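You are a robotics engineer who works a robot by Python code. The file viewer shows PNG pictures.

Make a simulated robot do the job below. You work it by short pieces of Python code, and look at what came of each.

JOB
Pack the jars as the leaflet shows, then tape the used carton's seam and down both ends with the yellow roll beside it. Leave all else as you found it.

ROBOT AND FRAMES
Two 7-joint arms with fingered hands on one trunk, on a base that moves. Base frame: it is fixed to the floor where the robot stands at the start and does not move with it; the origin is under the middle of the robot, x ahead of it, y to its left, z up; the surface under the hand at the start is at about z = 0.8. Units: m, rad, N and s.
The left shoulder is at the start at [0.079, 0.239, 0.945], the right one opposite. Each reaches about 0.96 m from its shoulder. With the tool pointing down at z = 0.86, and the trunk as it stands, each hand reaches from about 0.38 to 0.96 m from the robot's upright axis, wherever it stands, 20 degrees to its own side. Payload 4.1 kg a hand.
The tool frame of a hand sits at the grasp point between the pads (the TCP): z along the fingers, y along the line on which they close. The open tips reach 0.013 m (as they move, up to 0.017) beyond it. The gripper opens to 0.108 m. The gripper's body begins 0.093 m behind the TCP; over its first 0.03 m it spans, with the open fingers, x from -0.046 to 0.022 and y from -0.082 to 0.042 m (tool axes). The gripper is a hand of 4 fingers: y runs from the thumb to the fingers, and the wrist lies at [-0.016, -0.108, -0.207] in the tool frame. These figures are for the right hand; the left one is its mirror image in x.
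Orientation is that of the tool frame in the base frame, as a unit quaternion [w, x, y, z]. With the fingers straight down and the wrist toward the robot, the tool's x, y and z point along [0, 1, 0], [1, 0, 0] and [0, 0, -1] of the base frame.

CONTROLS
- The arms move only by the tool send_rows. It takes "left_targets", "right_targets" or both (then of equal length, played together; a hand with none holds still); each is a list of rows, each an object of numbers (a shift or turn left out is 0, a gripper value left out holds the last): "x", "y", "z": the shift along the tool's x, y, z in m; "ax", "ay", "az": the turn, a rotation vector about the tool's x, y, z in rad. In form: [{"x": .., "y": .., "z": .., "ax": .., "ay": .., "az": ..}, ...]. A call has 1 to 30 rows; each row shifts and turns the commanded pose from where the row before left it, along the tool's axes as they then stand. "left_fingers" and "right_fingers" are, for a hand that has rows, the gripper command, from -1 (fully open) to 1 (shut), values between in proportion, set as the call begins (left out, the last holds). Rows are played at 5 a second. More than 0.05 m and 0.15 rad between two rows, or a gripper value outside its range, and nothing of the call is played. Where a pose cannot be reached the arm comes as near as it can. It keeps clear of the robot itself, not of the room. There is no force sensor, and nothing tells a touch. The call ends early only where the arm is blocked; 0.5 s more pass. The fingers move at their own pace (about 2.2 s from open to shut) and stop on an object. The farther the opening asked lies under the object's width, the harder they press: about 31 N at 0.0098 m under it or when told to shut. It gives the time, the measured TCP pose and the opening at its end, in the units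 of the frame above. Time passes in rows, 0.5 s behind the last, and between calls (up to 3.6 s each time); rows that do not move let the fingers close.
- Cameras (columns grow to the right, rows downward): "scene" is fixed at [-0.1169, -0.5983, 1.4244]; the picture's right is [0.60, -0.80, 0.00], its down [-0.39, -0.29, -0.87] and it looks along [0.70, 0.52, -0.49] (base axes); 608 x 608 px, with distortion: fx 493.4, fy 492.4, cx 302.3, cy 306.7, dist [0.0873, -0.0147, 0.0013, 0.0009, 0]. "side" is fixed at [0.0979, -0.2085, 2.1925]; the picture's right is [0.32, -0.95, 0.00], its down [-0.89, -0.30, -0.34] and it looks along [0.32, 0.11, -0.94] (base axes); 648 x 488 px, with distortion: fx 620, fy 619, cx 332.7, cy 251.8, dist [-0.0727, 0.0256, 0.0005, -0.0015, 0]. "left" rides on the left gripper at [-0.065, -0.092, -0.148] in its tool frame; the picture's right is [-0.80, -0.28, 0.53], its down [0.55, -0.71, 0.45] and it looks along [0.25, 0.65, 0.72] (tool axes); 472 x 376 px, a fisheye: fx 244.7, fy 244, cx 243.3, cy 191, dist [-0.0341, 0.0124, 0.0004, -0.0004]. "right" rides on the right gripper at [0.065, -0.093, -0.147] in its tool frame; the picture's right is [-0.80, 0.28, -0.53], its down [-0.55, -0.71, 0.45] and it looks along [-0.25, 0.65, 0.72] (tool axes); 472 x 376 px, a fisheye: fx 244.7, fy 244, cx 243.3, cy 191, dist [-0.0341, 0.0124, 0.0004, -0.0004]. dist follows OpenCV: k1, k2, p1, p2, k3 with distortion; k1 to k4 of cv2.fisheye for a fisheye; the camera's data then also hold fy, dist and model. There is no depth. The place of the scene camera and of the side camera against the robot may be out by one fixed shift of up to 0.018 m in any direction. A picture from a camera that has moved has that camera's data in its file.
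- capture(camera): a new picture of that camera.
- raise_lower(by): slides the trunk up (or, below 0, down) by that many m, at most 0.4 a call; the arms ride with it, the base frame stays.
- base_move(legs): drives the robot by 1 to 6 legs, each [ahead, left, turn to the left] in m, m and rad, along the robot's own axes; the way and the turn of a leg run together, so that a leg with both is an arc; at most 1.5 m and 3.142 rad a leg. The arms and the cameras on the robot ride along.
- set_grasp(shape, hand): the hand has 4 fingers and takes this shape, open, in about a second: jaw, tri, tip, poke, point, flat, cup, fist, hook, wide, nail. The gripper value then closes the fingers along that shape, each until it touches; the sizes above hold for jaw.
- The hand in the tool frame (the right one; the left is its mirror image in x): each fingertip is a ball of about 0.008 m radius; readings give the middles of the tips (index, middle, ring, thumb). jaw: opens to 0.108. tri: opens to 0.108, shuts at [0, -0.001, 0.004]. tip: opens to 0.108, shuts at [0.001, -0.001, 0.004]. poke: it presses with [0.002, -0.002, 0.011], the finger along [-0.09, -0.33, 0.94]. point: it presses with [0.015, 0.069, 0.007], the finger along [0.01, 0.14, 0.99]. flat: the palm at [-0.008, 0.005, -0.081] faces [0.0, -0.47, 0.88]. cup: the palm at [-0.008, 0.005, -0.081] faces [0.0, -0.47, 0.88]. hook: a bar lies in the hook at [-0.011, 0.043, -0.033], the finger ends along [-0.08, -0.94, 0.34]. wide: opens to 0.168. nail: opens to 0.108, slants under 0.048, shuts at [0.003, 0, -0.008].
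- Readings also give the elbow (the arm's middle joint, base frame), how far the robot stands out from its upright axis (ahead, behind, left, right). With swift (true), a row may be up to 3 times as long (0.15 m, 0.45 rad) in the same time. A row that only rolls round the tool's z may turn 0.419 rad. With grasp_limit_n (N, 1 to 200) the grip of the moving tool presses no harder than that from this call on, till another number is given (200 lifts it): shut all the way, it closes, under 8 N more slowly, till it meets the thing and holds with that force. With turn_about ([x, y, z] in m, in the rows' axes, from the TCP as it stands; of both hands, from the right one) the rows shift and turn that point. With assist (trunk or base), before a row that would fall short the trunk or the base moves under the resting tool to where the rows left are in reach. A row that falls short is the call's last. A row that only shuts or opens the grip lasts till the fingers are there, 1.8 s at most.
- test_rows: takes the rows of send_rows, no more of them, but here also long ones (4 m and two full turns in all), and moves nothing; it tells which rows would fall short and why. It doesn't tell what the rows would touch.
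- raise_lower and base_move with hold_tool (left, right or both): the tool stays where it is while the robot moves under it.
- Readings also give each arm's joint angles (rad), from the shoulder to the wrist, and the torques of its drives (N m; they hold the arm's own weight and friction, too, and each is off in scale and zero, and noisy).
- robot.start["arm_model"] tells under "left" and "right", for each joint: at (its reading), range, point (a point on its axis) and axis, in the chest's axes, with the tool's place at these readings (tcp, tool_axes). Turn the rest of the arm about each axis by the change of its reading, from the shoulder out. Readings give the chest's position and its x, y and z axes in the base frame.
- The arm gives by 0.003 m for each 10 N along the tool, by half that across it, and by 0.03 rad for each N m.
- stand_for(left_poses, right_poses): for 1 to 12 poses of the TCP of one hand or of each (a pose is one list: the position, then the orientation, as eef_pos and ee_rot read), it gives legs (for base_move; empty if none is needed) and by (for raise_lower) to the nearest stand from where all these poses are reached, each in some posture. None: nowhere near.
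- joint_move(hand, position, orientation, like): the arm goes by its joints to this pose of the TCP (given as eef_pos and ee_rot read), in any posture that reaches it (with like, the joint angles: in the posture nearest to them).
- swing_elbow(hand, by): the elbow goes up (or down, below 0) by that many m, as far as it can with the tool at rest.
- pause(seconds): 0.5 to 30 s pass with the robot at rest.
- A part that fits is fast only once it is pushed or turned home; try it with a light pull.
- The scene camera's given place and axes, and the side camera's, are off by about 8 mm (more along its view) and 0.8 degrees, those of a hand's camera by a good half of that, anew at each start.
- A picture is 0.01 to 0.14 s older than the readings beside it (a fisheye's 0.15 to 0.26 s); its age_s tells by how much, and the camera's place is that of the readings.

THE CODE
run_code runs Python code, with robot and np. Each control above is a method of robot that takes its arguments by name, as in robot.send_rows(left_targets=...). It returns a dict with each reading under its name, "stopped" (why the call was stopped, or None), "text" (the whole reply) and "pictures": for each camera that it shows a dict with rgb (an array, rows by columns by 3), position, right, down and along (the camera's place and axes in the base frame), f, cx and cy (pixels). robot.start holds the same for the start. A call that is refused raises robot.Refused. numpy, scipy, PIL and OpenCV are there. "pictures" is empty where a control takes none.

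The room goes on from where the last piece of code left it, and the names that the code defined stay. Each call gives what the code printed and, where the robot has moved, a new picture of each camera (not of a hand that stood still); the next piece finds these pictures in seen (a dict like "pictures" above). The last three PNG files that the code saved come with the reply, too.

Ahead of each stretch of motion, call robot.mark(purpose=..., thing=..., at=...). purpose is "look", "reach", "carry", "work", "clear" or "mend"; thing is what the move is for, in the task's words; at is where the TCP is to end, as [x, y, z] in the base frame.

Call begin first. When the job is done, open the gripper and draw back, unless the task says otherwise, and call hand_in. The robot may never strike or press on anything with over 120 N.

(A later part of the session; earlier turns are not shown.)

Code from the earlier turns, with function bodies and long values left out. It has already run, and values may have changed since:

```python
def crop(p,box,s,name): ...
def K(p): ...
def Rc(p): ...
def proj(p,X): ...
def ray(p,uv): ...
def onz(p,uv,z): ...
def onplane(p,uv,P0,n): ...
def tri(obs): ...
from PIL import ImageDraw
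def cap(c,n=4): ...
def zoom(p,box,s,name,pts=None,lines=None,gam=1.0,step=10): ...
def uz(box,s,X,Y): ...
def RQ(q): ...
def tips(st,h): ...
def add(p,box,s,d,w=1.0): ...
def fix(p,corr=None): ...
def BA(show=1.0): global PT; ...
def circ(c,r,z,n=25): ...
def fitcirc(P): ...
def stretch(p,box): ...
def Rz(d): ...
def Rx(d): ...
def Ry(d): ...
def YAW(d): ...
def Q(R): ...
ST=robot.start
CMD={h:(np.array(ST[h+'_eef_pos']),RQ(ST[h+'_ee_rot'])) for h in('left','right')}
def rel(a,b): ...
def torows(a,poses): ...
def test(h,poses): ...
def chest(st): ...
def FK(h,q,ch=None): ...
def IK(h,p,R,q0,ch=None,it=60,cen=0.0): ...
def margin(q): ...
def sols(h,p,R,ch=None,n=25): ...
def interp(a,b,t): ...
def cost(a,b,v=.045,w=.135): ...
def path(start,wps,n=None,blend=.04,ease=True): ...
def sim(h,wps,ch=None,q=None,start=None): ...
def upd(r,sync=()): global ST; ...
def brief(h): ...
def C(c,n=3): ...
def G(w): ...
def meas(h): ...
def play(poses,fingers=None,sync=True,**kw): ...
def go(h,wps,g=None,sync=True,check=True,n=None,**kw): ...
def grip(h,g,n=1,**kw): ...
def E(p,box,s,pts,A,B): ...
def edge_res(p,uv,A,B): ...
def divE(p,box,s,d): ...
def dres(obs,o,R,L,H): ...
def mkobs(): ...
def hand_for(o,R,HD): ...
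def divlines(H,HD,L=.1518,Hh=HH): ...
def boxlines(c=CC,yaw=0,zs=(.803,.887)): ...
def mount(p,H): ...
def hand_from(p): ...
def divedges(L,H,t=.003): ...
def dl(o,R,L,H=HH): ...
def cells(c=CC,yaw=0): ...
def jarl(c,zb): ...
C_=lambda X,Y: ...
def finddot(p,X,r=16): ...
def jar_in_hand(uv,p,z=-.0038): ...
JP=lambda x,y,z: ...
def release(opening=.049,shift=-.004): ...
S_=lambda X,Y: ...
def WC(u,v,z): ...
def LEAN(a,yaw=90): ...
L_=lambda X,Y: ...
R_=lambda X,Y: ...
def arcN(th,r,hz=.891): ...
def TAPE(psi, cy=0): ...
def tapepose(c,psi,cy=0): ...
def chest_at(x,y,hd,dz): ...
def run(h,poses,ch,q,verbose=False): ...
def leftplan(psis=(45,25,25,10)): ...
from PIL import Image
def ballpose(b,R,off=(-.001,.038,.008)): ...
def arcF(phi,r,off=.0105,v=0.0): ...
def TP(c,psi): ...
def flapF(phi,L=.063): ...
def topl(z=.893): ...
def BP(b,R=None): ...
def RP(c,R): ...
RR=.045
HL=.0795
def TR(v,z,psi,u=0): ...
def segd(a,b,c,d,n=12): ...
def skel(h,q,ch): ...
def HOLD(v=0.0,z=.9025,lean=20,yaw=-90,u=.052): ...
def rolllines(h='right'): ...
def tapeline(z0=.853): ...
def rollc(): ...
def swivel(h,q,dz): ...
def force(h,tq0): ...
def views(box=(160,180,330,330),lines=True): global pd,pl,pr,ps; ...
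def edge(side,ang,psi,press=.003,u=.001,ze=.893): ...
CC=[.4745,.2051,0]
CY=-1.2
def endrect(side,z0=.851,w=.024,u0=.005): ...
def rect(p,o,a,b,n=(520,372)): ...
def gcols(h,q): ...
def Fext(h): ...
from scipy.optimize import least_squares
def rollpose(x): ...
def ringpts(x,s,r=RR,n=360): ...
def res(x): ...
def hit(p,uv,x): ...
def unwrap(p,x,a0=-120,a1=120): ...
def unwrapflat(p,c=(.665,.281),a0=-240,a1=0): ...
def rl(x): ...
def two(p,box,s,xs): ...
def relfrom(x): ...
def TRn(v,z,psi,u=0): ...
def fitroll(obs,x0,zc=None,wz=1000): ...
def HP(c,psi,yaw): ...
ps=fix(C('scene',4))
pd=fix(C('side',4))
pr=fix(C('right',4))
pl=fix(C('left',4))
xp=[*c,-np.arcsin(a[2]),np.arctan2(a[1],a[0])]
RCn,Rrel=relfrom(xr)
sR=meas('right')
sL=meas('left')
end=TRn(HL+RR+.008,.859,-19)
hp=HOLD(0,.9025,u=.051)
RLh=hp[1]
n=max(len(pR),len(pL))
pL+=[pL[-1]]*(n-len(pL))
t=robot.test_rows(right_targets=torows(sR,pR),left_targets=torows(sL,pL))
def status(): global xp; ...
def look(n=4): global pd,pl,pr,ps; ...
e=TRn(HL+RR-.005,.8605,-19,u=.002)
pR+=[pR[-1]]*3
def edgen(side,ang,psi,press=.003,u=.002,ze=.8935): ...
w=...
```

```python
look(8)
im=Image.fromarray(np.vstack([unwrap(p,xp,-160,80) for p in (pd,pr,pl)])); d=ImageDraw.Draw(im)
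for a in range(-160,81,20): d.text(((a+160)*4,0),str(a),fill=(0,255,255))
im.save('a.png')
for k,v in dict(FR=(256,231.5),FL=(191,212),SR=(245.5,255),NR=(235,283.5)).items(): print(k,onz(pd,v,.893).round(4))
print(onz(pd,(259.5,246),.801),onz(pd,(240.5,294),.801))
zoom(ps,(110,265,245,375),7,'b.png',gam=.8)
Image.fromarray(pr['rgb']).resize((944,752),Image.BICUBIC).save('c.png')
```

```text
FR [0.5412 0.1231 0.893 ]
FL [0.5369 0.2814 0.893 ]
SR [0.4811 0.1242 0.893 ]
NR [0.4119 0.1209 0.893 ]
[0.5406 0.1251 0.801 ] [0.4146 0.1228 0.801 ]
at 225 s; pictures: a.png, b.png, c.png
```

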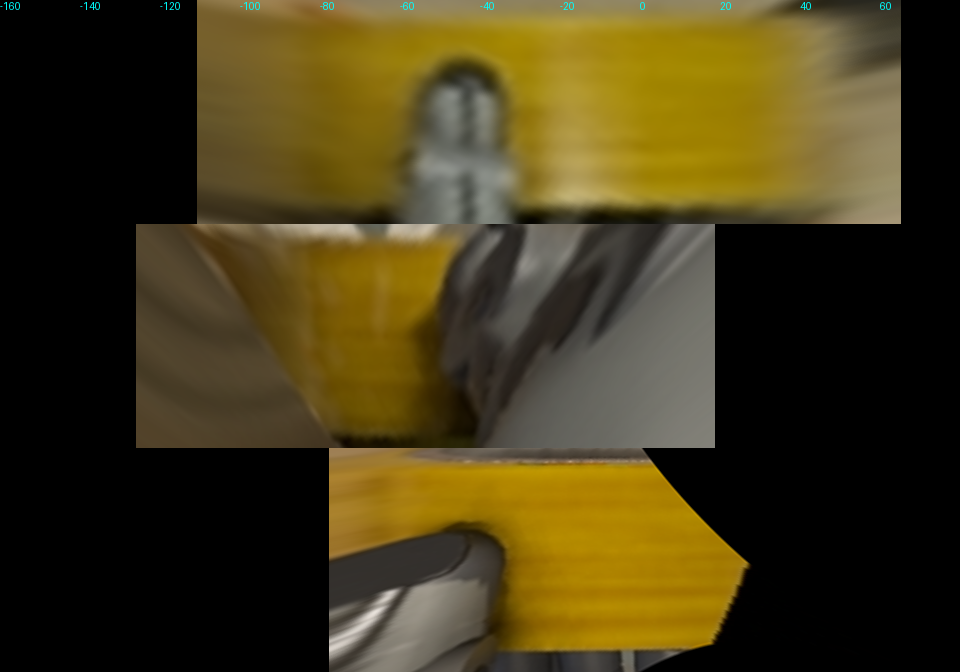

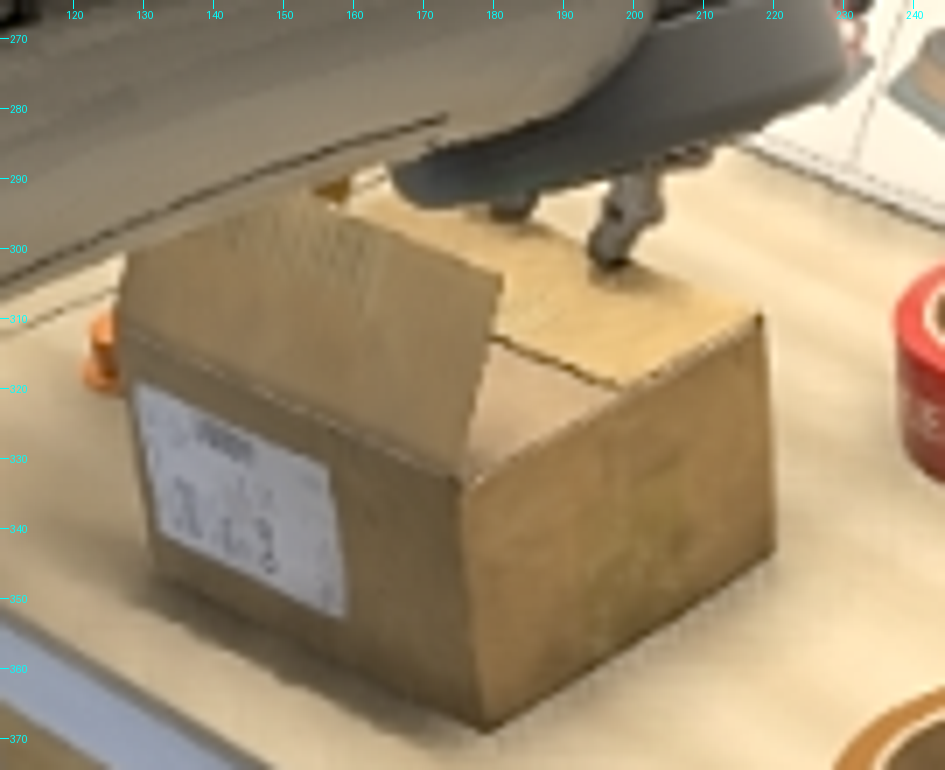

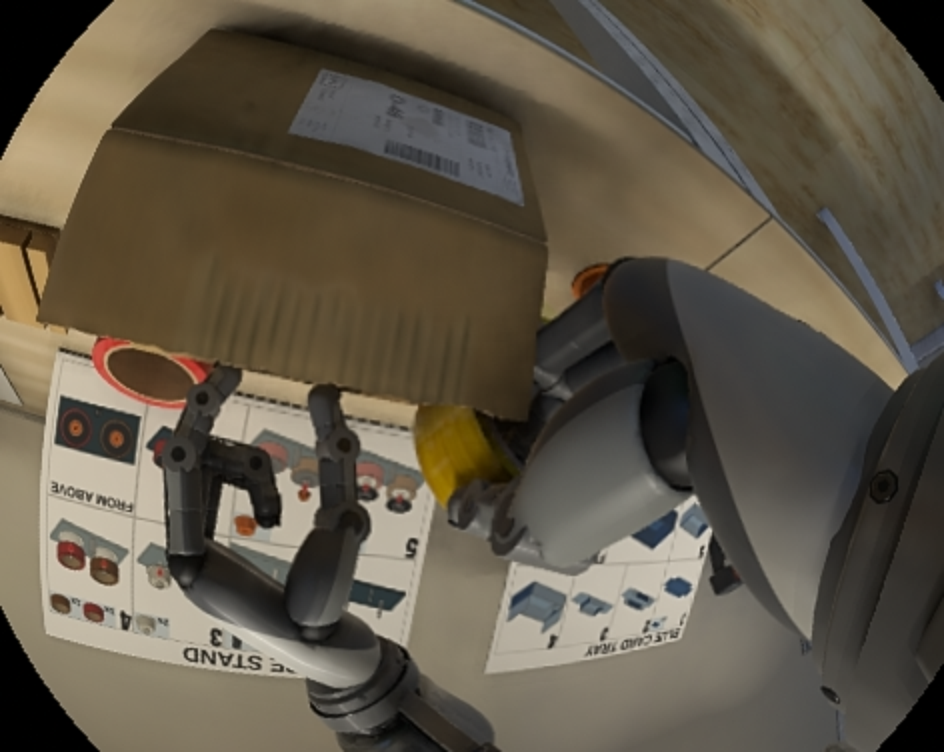

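```python
CC=[.4755,.2012,0]; CY=1.3
w=[TRn(HL+.041,.922,-18,u=.001)+(.008,.005),TRn(HL+RR+.007,.908,-10,u=.001)+(.008,)]
robot.mark(purpose='mend',thing='near long flap',at=w[-1][0].tolist())
go('right',w,sync=True)
status(); look(6)
zoom(pl,(250,170,472,376),4.3,'a.png',gam=.8); zoom(pr,(150,110,310,290),5,'b.png',gam=.8); zoom(pd,(135,185,275,305),7,'c.png',lines=[topl(),topl(.801)])
```

```text
right t 227.2 pos [0.4747, 0.3071, 0.9413] err mm [ 2.3 -4.  -1.8] rot err deg [-0.7  0.2 -0.3] w 0.0054 q [1.527, -0.031, -1.749, 1.562, 0.532, -1.485, -0.867] elbow [0.3119, -0.0153, 1.1553] stopped None
roll uvz [0.0032 0.127  0.9059] FR [ 0.6 -0.7  2.1] FL [-0.1 -4.1 32.8] [[0.0081, 0.0099, 0.0031], [-0.0091, 0.0035, 0.0027], [-0.0272, 0.0064, -0.0004], [-0.0006, -0.0118, 0.0022]]
at 227 s; pictures: scene, right, side, a.png, b.png, c.png
```

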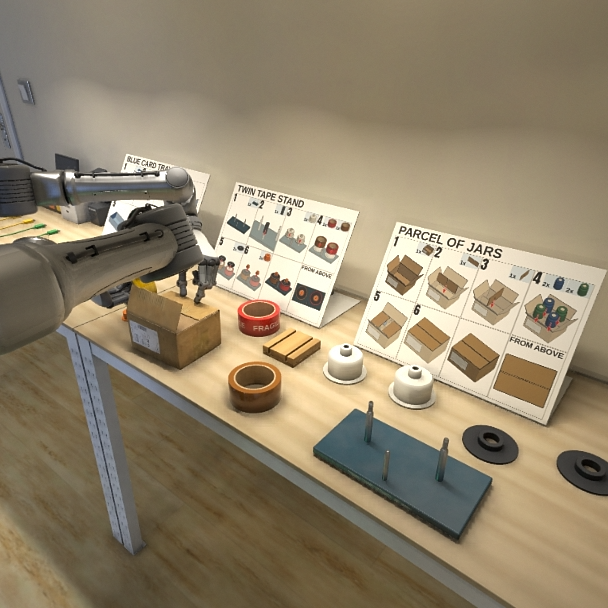

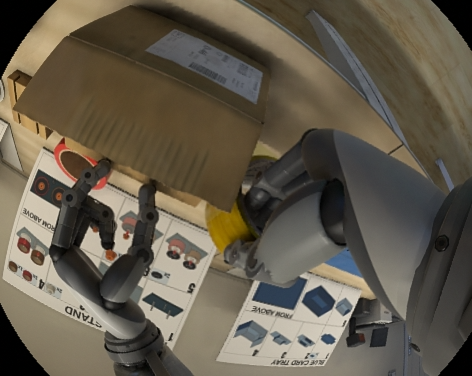

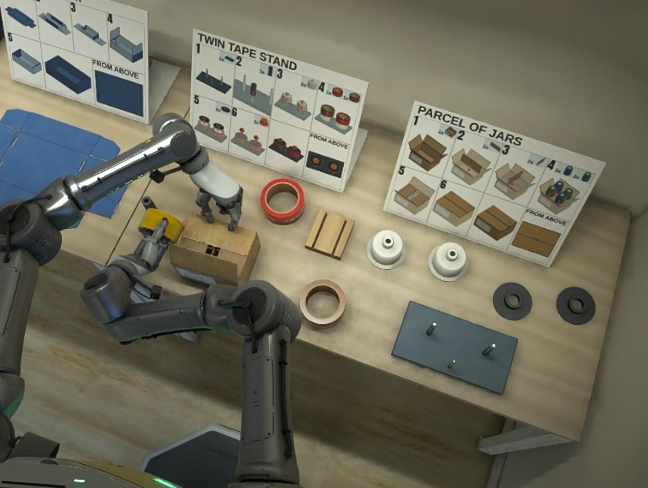

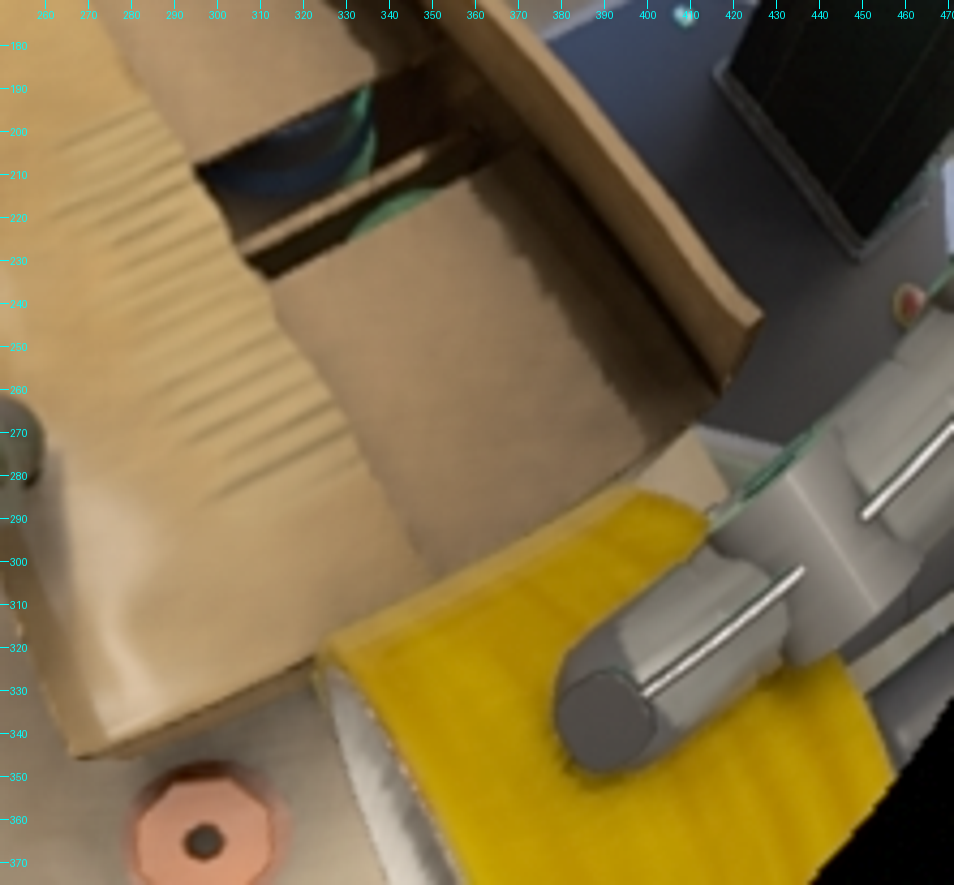

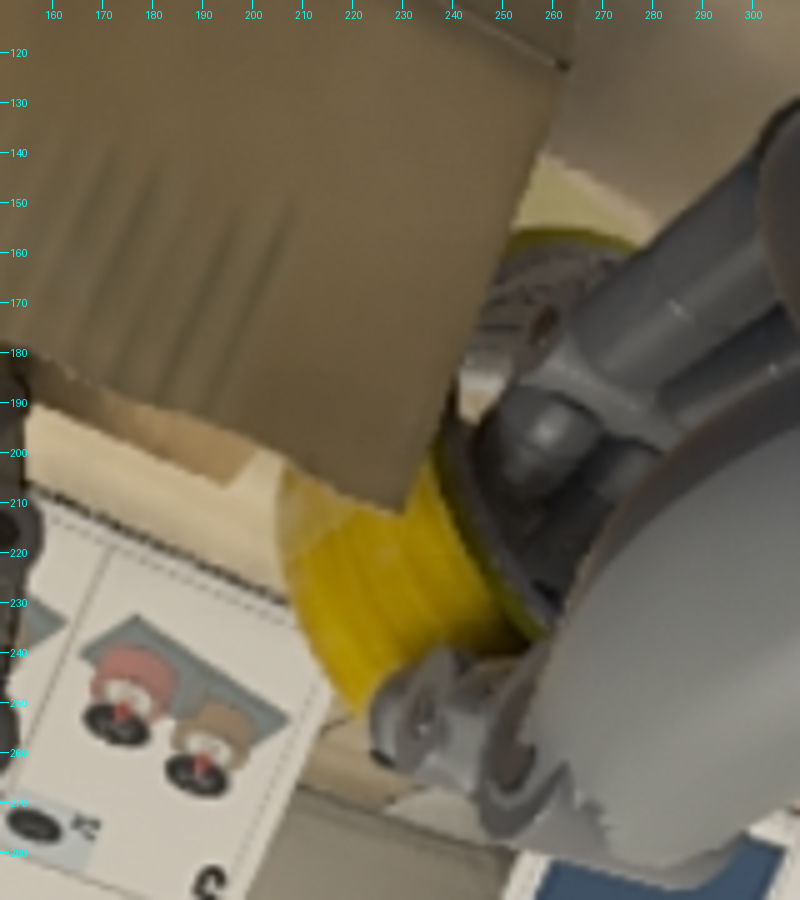

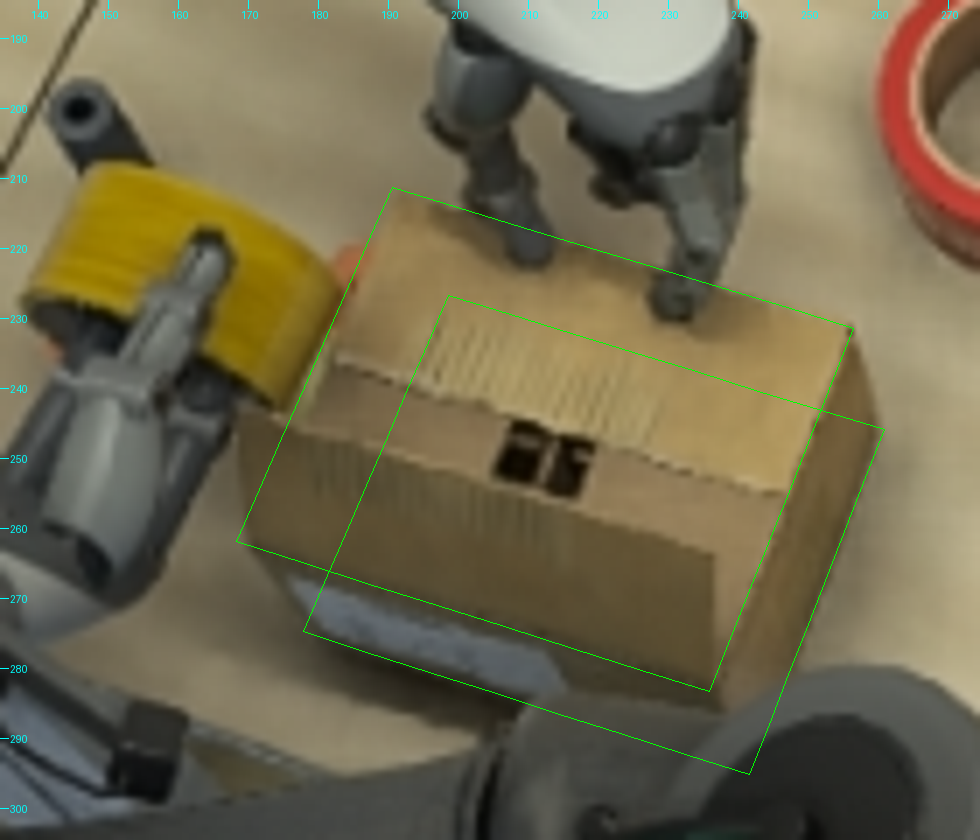

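```python
look(10)
def strips(va,za):
    c=Rz(-CY)@(np.array(xp[:3])-np.array([CC[0],CC[1],0])); d=np.array([va-c[1],za-c[2]]); L=np.linalg.norm(d); a0=np.arctan2(d[1],d[0]); da=np.arccos(RR/L); out=[]
    for s in (1,-1):
        tv,tz=c[1]+RR*np.cos(a0+s*da),c[2]+RR*np.sin(a0+s*da)
        out.append([WC(-.026,va,za),WC(c[0]-.024,tv,tz),WC(c[0]+.024,tv,tz),WC(.022,va,za),WC(-.026,va,za)])
    return out
zoom(pr,(215,110,305,200),10,'a.png',gam=.8,step=5)
zoom(pr,(215,110,305,200),10,'b.png',gam=.8,step=5,lines=strips(HL,.858))
zoom(pl,(295,270,415,376),8,'c.png',gam=.8,lines=None)
```

```text
at 227 s; pictures: a.png, b.png, c.png
```

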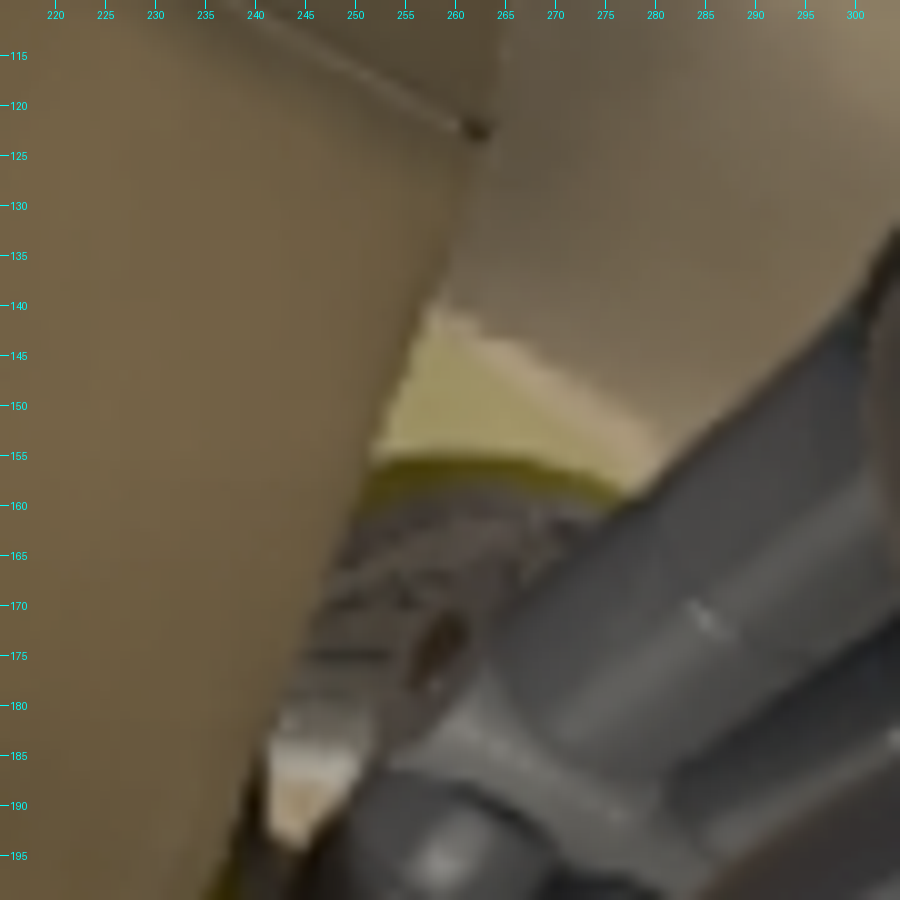

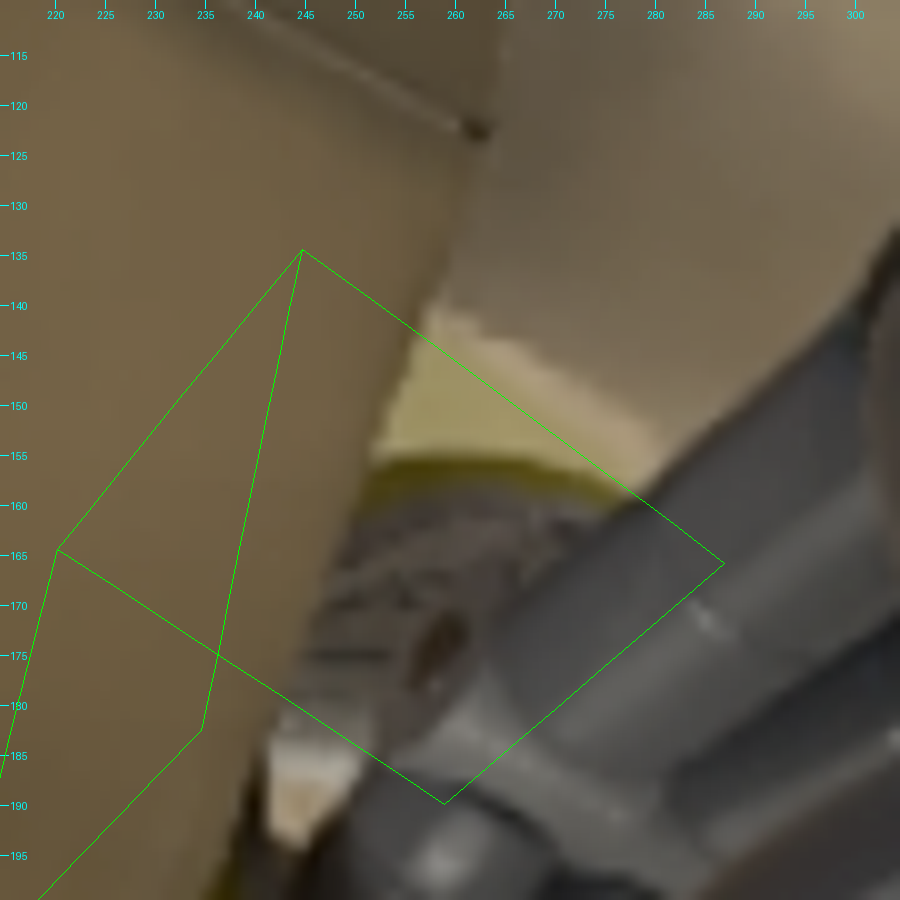

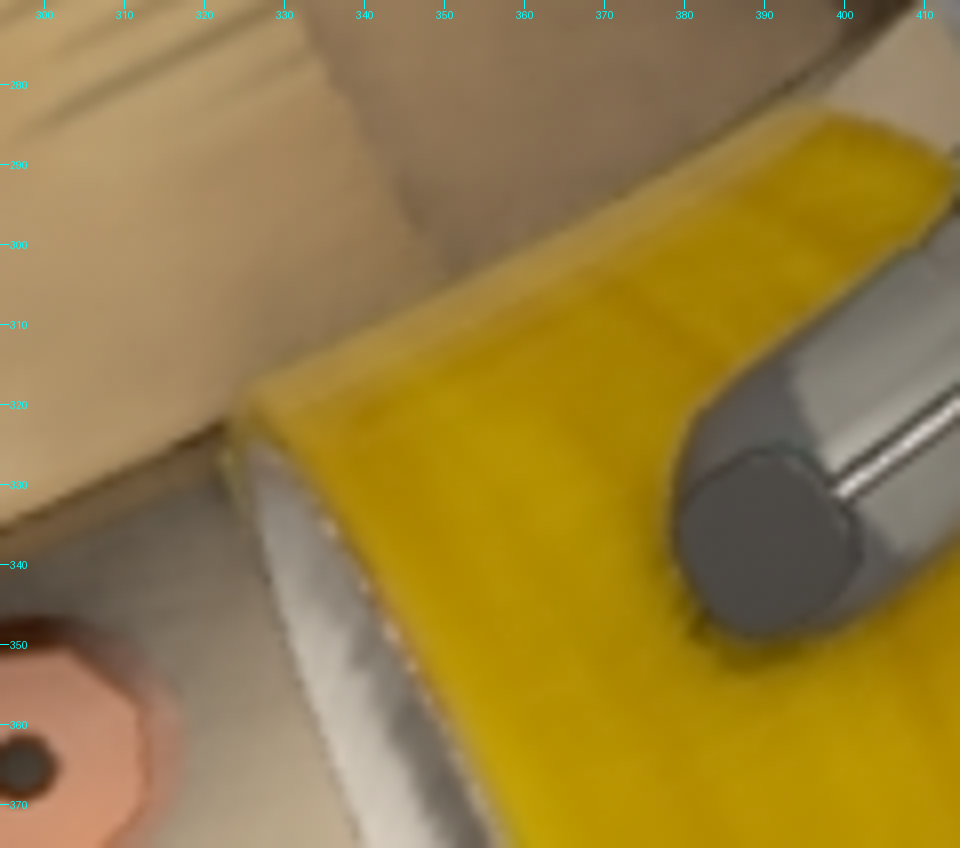

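```python
X=tri([(pd,(236.5,263.5)),(ps,(181,303.7))]); print(X)
X=np.array(X[0] if isinstance(X,tuple) else X); d=Rz(-CY)@(X-np.array([CC[0],CC[1],0])); print(d,np.degrees(np.arctan2(d[0]+.064,d[2]-.891)),np.hypot(d[0]+.064,d[2]-.891))
def LN(th,r,v=-.035,off=.0105,lean=18):
    a=np.radians(th); b=WC(-.064+r*np.sin(a)-off*np.cos(a),v,.891+r*np.cos(a)+off*np.sin(a)); R=Rz(CY)@Ry(lean)@YAW(-90)
    return (b-R@np.array([-.001,0,.004]),R)
qr=np.array(ST['right_joint angles']); ql=np.array(ST['left_joint angles'])
pl_=[HOLD(-.01,.965,u=.03),LN(25,.08),LN(25,.054),LN(60,.05),LN(90,.045),HOLD(0,.92,u=.03),HOLD(0,.9025,u=.051)]
o=run('left',pl_,None,ql,True)
print(np.round([min(segd(*a,*b) for a in skel('right',qr,None) for b in skel('left',x[2],None)) for x in o],2))
for x in o: print(np.round([[segd(*a,*b) for a in skel('right',qr,None)[2:]] for b in skel('left',x[2],None)[1:]],2).tolist())
```

```text
(array([0.4397, 0.1202, 0.9506]), [array([-0.2,  0.1]), array([ 0.2, -0. ])])
[-0.0376 -0.0802  0.9506] 23.875124717753827 0.06518671387273411
left [0.51  0.192 0.968] [ 1.26  0.77 -1.03  1.34  2.09 -1.39 -0.68] margin 0.64 err 0.000 elbow [0.3  0.48 1.17]
left [0.439 0.165 0.971] [ 1.2   0.88 -1.03  1.72  2.02 -1.23 -0.46] margin 0.71 err 0.000 elbow [0.28 0.52 1.17]
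left [0.428 0.165 0.948] [ 1.14  0.87 -1.02  1.76  1.97 -1.21 -0.45] margin 0.75 err 0.000 elbow [0.27 0.53 1.15]
left [0.453 0.166 0.929] [ 1.12  0.81 -1.01  1.64  1.95 -1.25 -0.52] margin 0.77 err 0.000 elbow [0.28 0.51 1.13]
left [0.459 0.166 0.905] [ 1.09  0.78 -1.    1.59  1.92 -1.26 -0.56] margin 0.77 err 0.000 elbow [0.28 0.5  1.12]
left [0.51  0.202 0.923] [ 1.15  0.72 -0.95  1.31  1.98 -1.42 -0.71] margin 0.60 err 0.000 elbow [0.29 0.48 1.13]
left [0.531 0.202 0.905] [ 1.15  0.65 -0.93  1.16  1.95 -1.46 -0.79] margin 0.56 err 0.000 elbow [0.3  0.45 1.12]
[0.19 0.14 0.12 0.13 0.13 0.16 0.15]
[[0.2, 0.2, 0.2], [0.34, 0.28, 0.31], [0.3, 0.21, 0.23], [0.24, 0.2, 0.21]]
[[0.19, 0.19, 0.19], [0.27, 0.24, 0.24], [0.24, 0.18, 0.16], [0.18, 0.16, 0.14]]
[[0.18, 0.17, 0.18], [0.26, 0.22, 0.22], [0.23, 0.16, 0.15], [0.16, 0.14, 0.12]]
[[0.17, 0.16, 0.17], [0.27, 0.22, 0.23], [0.25, 0.17, 0.17], [0.18, 0.14, 0.13]]
[[0.16, 0.15, 0.16], [0.28, 0.21, 0.23], [0.26, 0.17, 0.18], [0.18, 0.13, 0.13]]
[[0.18, 0.17, 0.18], [0.33, 0.26, 0.29], [0.3, 0.19, 0.23], [0.23, 0.16, 0.19]]
[[0.16, 0.16, 0.16], [0.35, 0.26, 0.31], [0.32, 0.21, 0.25], [0.25, 0.17, 0.21]]
at 227 s; pictures: none, as the robot has not moved
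```

```python
w=[HOLD(-.005,.93,u=.05,lean=19)+(.02,.012),HOLD(-.02,.98,u=.02,lean=16)+(.035,.025),LN(12,.088,lean=12)+(.03,.012),LN(14,.056,lean=12)+(.015,.005)]
for th,r in [(30,.055),(47,.053),(64,.051),(78,.05)]: w.append(LN(th,r,lean=12)+(.014,.007))
w.append(LN(90,.05,off=.0085,lean=12)+(.006,))
robot.mark(purpose='mend',thing='near long flap',at=w[-1][0].tolist())
go('left',w,sync=True)
status(); look(4); print(tips(ST,'left'))
zoom(pl,(200,130,472,376),3.5,'a.png',gam=.8); zoom(pr,(130,90,310,290),4.5,'b.png',gam=.8); zoom(ps,(110,265,245,375),7,'c.png',gam=.8)
```

```text
left t 230.7 pos [0.4575, 0.1672, 0.9082] err mm [-6.6  1.3  5. ] rot err deg [0.1 0.2 0.1] w 0.0361 q [1.187, 0.866, -1.168, 1.7, 1.936, -1.073, -0.564] elbow [0.2791, 0.5172, 1.1566] stopped None
roll uvz [-0.      0.1262  0.907 ] FR [ 1.1 -0.6  1.7] FL [-14.1  -0.1  46. ] [[0.0093, 0.0099, 0.0032], [-0.0144, 0.0037, 0.0034], [-0.0284, 0.0062, -0.0016], [0.0, -0.0126, 0.0017]]
[[0.4561 0.1434 0.9048]
 [0.4778 0.1717 0.9561]
 [0.4963 0.1746 0.9608]
 [0.4583 0.1921 0.9049]]
at 231 s; pictures: scene, left, side, a.png, b.png, c.png
```

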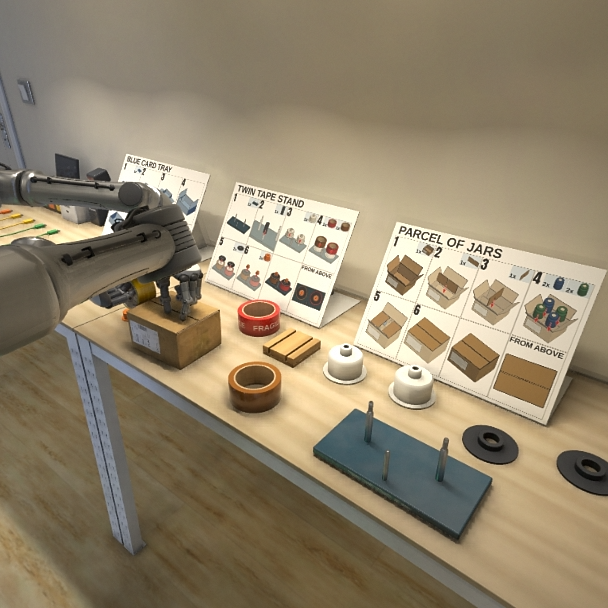

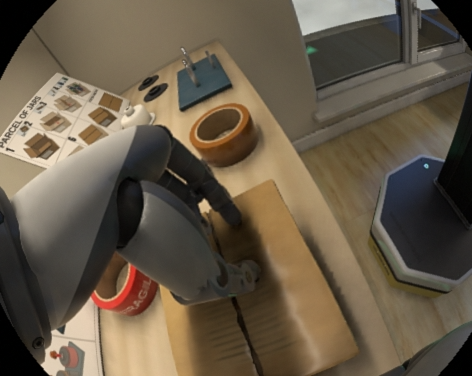

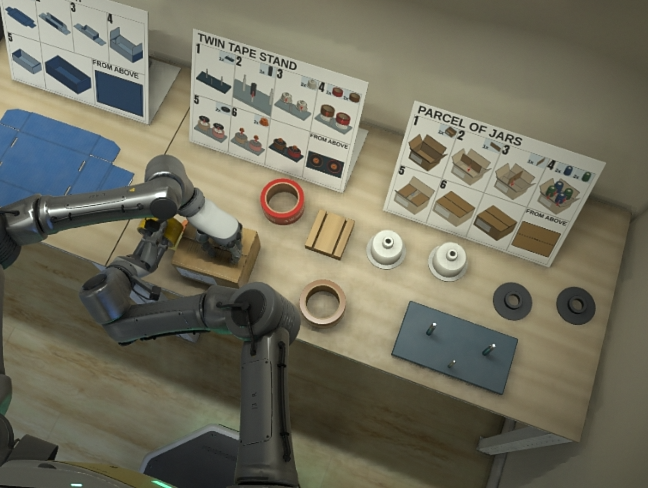

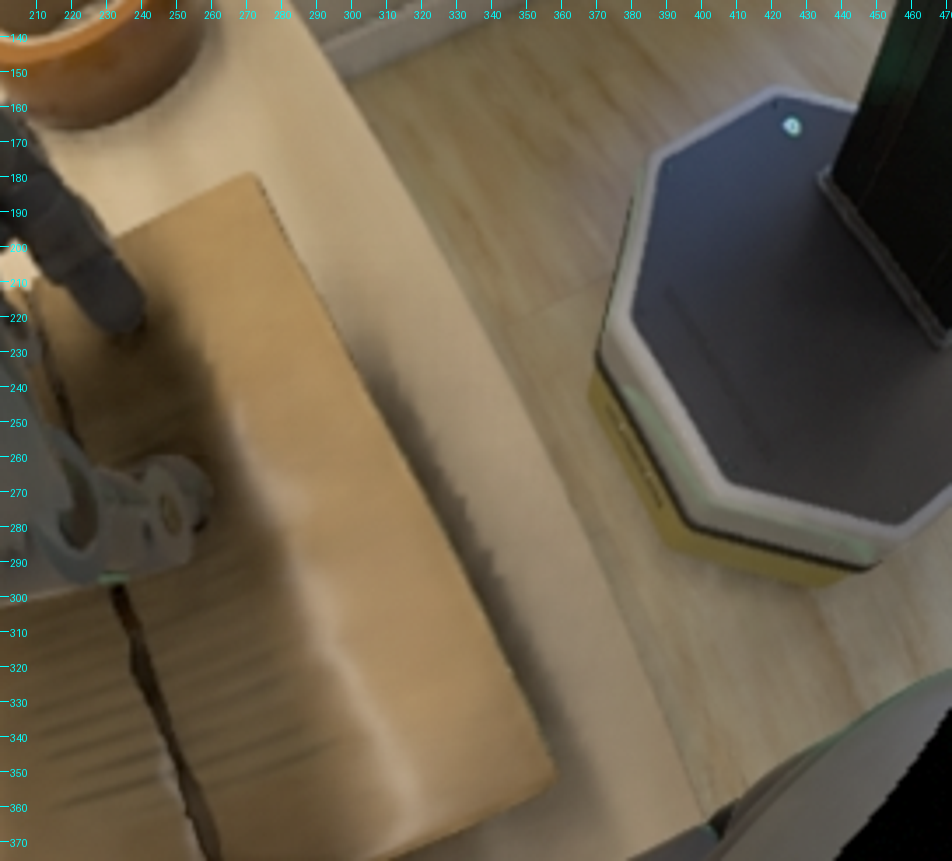

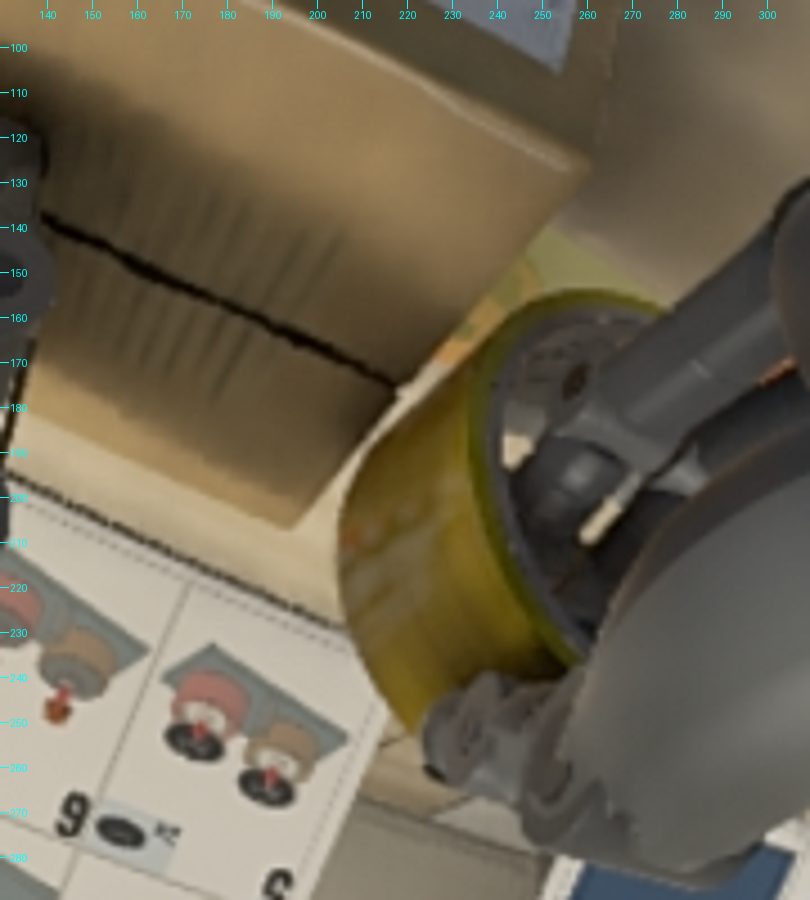

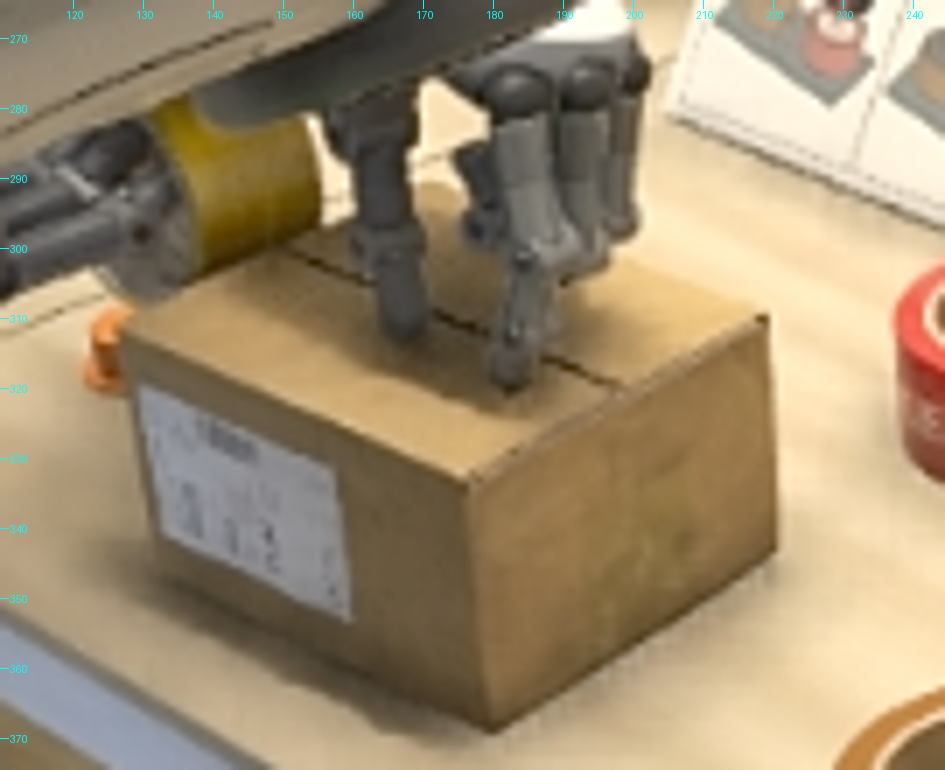

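```python
w=[LN(90,.055,off=.028,lean=13)+(.012,.008),HOLD(.03,.925,u=.048)+(.03,.012),HOLD(.033,.8985,u=.051)+(.006,)]
robot.mark(purpose='reach',thing='carton',at=w[-1][0].tolist())
go('left',w,sync=False)
status(); print(tips(ST,'left'))
w=[TRn(HL+RR+.003,.93,-18)+(.012,.015),TRn(HL+.025,.953,-26)+(.012,.02),TRn(-.015,.952,-35)+(.015,)]
robot.mark(purpose='work',thing='tape over the left edge',at=w[-1][0].tolist())
go('right',w,sync=True)
status(); look(6)
zoom(pl,(180,60,460,376),3.2,'a.png',gam=.8); zoom(pd,(150,185,290,305),7,'b.png'); zoom(ps,(110,255,245,375),7,'c.png',gam=.8)
```

```text
left t 233.0 pos [0.5229, 0.2301, 0.9069] err mm [-7.  -5.3  5.7] rot err deg [-1.4  0.6  0.2] w 0.0392 q [1.206, 0.744, -1.084, 1.175, 2.119, -1.398, -0.862] elbow [0.3005, 0.4757, 1.1454] stopped None
roll uvz [0.001  0.1262 0.909 ] FR [5.  4.5 2.8] FL [-18.8 -10.5  50. ] [[0.0096, 0.0122, 0.0028], [-0.01, 0.0041, 0.003], [-0.0268, 0.0064, -0.0024], [0.0011, -0.0117, 0.0015]]
[[0.5214 0.2052 0.9043]
 [0.5499 0.236  0.9512]
 [0.569  0.239  0.953 ]
 [0.5229 0.2503 0.9052]]
!! time_s: 234.0
left_eef_pos: [0.5292, 0.2281, 0.9112]
left_ee_rot: [0.008, 0.984, 0.015, -0.179]
left_grip_width: 0.0398
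left_shape: tip
left_fingertips: [[0.0013, 0.0237, 0.0048], [0.0098, -0.0041, -0.0511], [0.027, -0.0066, -0.0596], [0.0042, -0.0352, 0.0033]]
left_joint angles: [1.218, 0.749, -1.08, 1.199, 2.105, -1.395, -0.827]
left_joint torques: [14.27, 14.22, 2.45, -1.45, -2.2, -0.81, -0.45]
left_elbow: [0.3021, 0.4771, 1.1488]
right_eef_pos: [0.4765, 0.3066, 0.9498]
right_ee_rot: [0.553, -0.438, 0.558, -0.437]
right_grip_width: 0.0058
right_shape: jaw
right_fingertips: [[0.0089, 0.0115, 0.0029], [-0.01, 0.0041, 0.003], [-0.0278, 0.007, -0.0009], [0.0003, -0.0122, 0.0017]]
right_joint 
right t 234.0 pos [0.4765, 0.3066, 0.9498] err mm [  1.5 154.8 -24.9] rot err deg [-21.4  -0.7   0.2] w 0.0058 q [1.52, 0.0, -1.73, 1.602, 0.483, -1.471, -0.822] elbow [0.315, -0.0267, 1.156] stopped stopped in row 3 (left hand): the arm was blocked; the commanded pose is now the measured one
Traceback (most recent call last):
  File "code119", line 7, in <module>
    go('right',w,sync=True)
    ~~^^^^^^^^^^^^^^^^^^^^^
  File "code20", line 30, in go
    return play({h:ps},{h:g},sync,**kw)
  File "code20", line 20, in play
    raise RuntimeError('stopped')
RuntimeError: stopped
at 234 s; pictures: scene, right, left, side
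```

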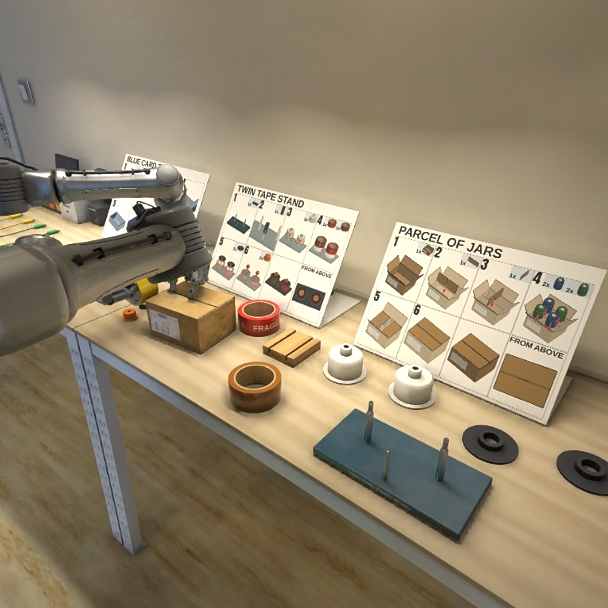

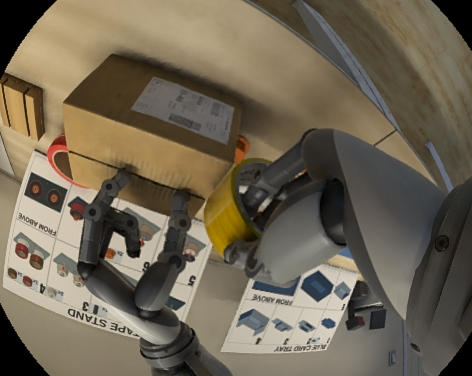

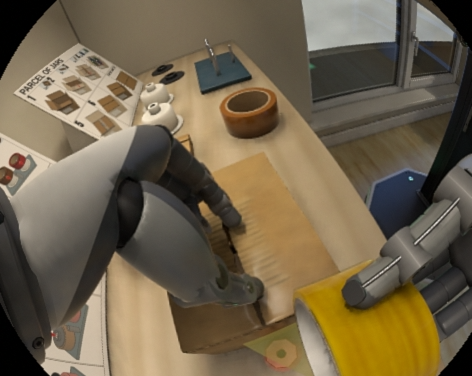

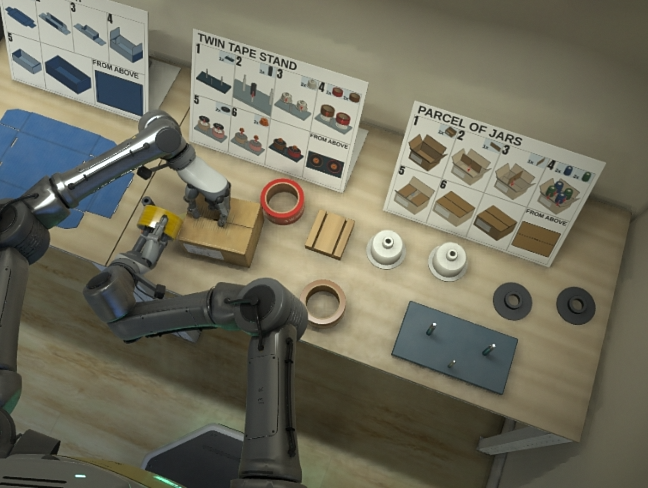

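```python
print(ST['text'][-900:])
status(); look(8); print(tips(ST,'left'))
zoom(pl,(160,130,400,376),4,'a.png',gam=.8); zoom(pd,(130,165,310,285),5.5,'b.png'); zoom(ps,(105,255,290,375),5.4,'c.png',gam=.8)
```

```text
1.45, -2.2, -0.81, -0.45]
left_elbow: [0.3021, 0.4771, 1.1488]
right_eef_pos: [0.4765, 0.3066, 0.9498]
right_ee_rot: [0.553, -0.438, 0.558, -0.437]
right_grip_width: 0.0058
right_shape: jaw
right_fingertips: [[0.0089, 0.0115, 0.0029], [-0.01, 0.0041, 0.003], [-0.0278, 0.007, -0.0009], [0.0003, -0.0122, 0.0017]]
right_joint angles: [1.52, 0.0, -1.73, 1.602, 0.483, -1.471, -0.822]
right_joint torques: [17.1, 4.13, 9.61, 0.55, -0.9, -1.04, 0.01]
right_elbow: [0.315, -0.0267, 1.156]
right joints allow a turn about the tool's z of: [2.793, -0.873]
trunk travel left (down, up): [-0.707, 0.233]
robot x, y, heading: [-0.1328, 0.0775, -0.008]
stands out: [0.801, 0.289, 0.481, 0.317]
chest position: [-0.1275, 0.0795, 1.199]
chest axes: [[1.0, -0.005, -0.0033], [0.005, 1.0, -0.0015], [0.0034, 0.0015, 1.0]]
stopped in row 3 (left hand): the arm was blocked; the commanded pose is now the measured one
roll uvz [0.005  0.1291 0.9161] FR [2.8 3.  1.7] FL [ -0.3 -11.8  12.1] [[0.0089, 0.0115, 0.0029], [-0.01, 0.0041, 0.003], [-0.0278, 0.007, -0.0009], [0.0003, -0.0122, 0.0017]]
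[[0.5295 0.2043 0.9065]
 [0.5562 0.2335 0.9555]
 [0.5752 0.2367 0.9574]
 [0.5308 0.2633 0.9063]]
at 234 s; pictures: a.png, b.png, c.png
```

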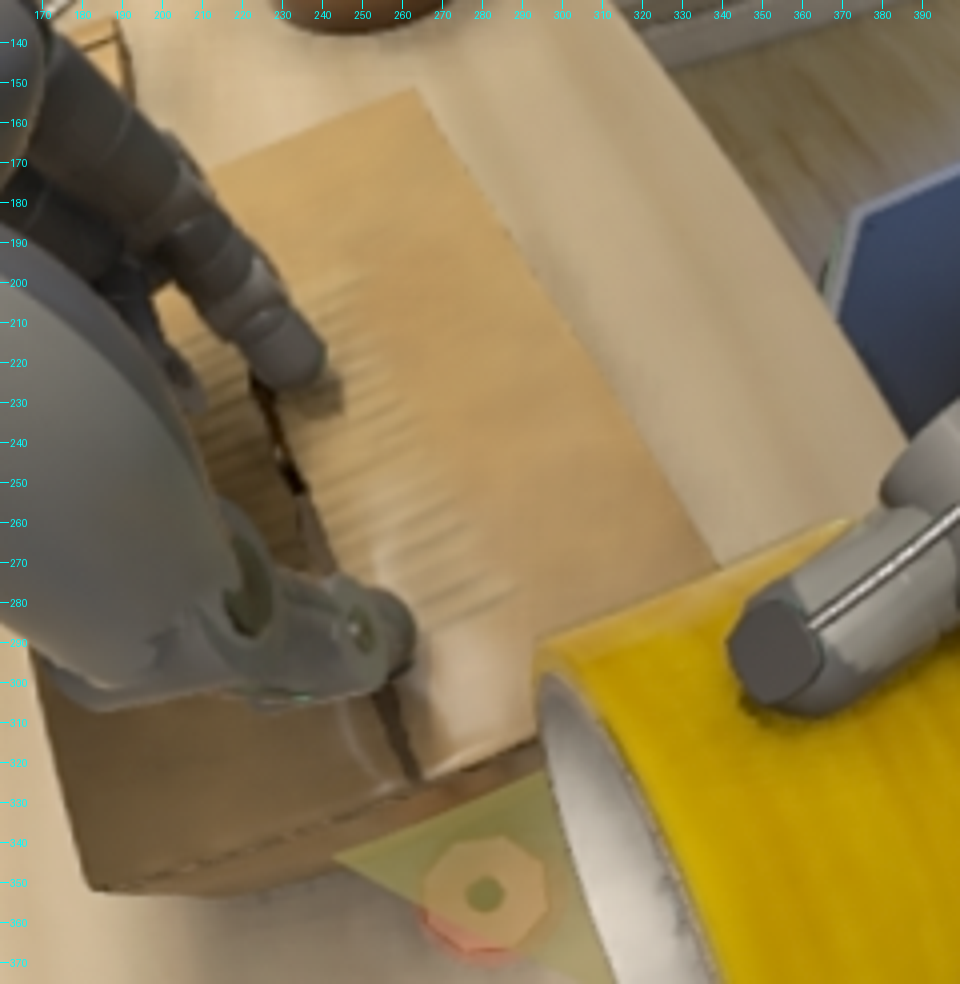

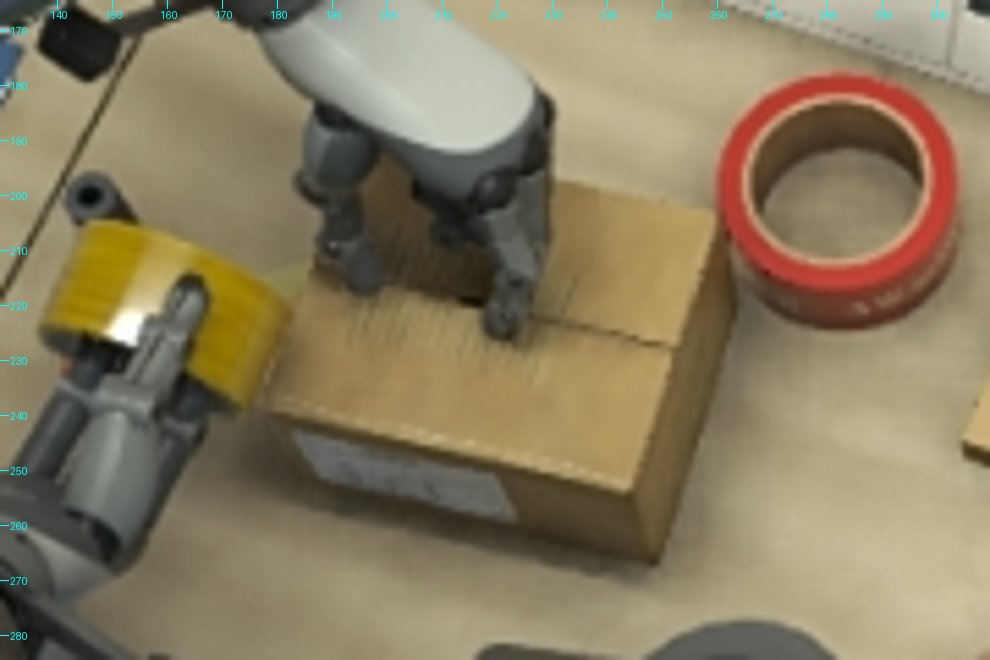

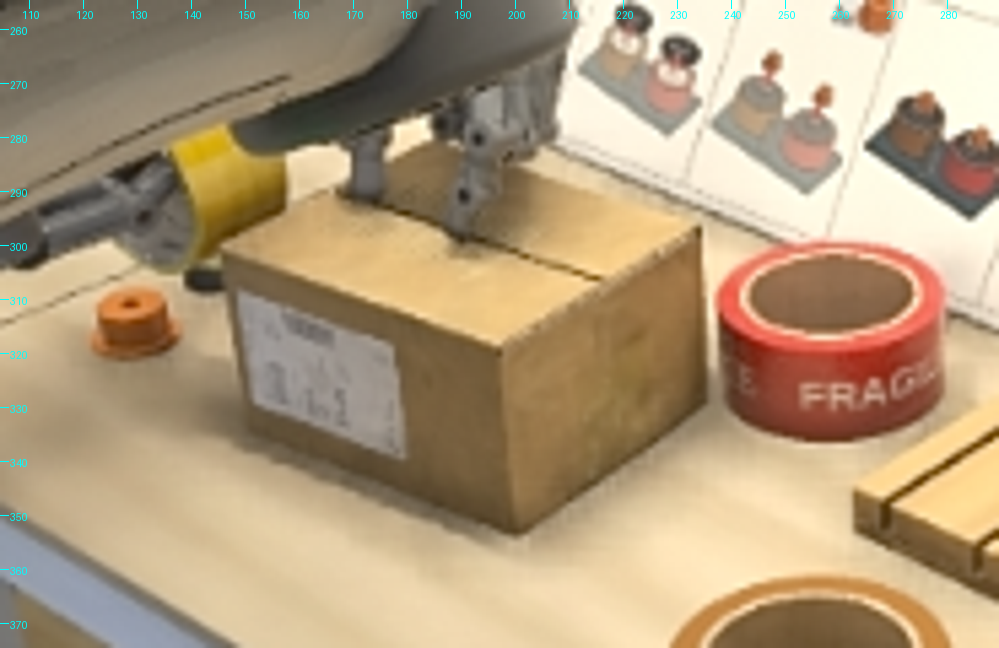

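```python
def cartonfit(px,p=None,z=.893):
    p=p or pd; loc=dict(NL=(-.0645,.0785),FL=(.0645,.0785),FR=(.0645,-.0785),NR=(-.0645,-.0785),SL=(0,.0785),SR=(0,-.0785))
    W={k:onz(p,v,z)[:2] for k,v in px.items()}
    f=least_squares(lambda x:np.concatenate([x[:2]+(Rz(x[2])[:2,:2]@np.array(loc[k]))-W[k] for k in W]),[.5,.2,0]); print(f.x.round(4),(f.fun*1000).round(1)); return f.x
x=cartonfit(dict(NL=(178.3,238.3),NR=(244.3,253.7),FR=(259.5,203),SR=(252,227.3)))
CC=[x[0],x[1],0]; CY=x[2]
print('nut2',onz(pl,(281,353),.82),'anchor',onplane(pl,(243,343),WC(0,HL,.85),Rz(CY)@[0,1,0]),WC(.024,HL,.858))
zoom(pl,(160,130,400,376),4,'a.png',gam=.8,lines=[topl(),topl(.801),circ([.527,.305],.016,.803),[WC(-.03,HL,.858),WC(.03,HL,.858)]]); zoom(pd,(130,165,310,285),5.5,'b.png',lines=[topl(),topl(.801)])
zoom(pr,(130,90,310,290),4.5,'c.png',gam=.8,lines=[topl(),circ([.527,.305],.016,.803)])
```

```text
[0.5391 0.2126 5.9354] [-1.3  1.7  0.  -0.1  1.8 -0.7 -0.6 -1. ]
nut2 [0.5311 0.3134 0.82  ] anchor [0.5589 0.2945 0.8403] [0.5547 0.2941 0.858 ]
at 234 s; pictures: a.png, b.png, c.png
```

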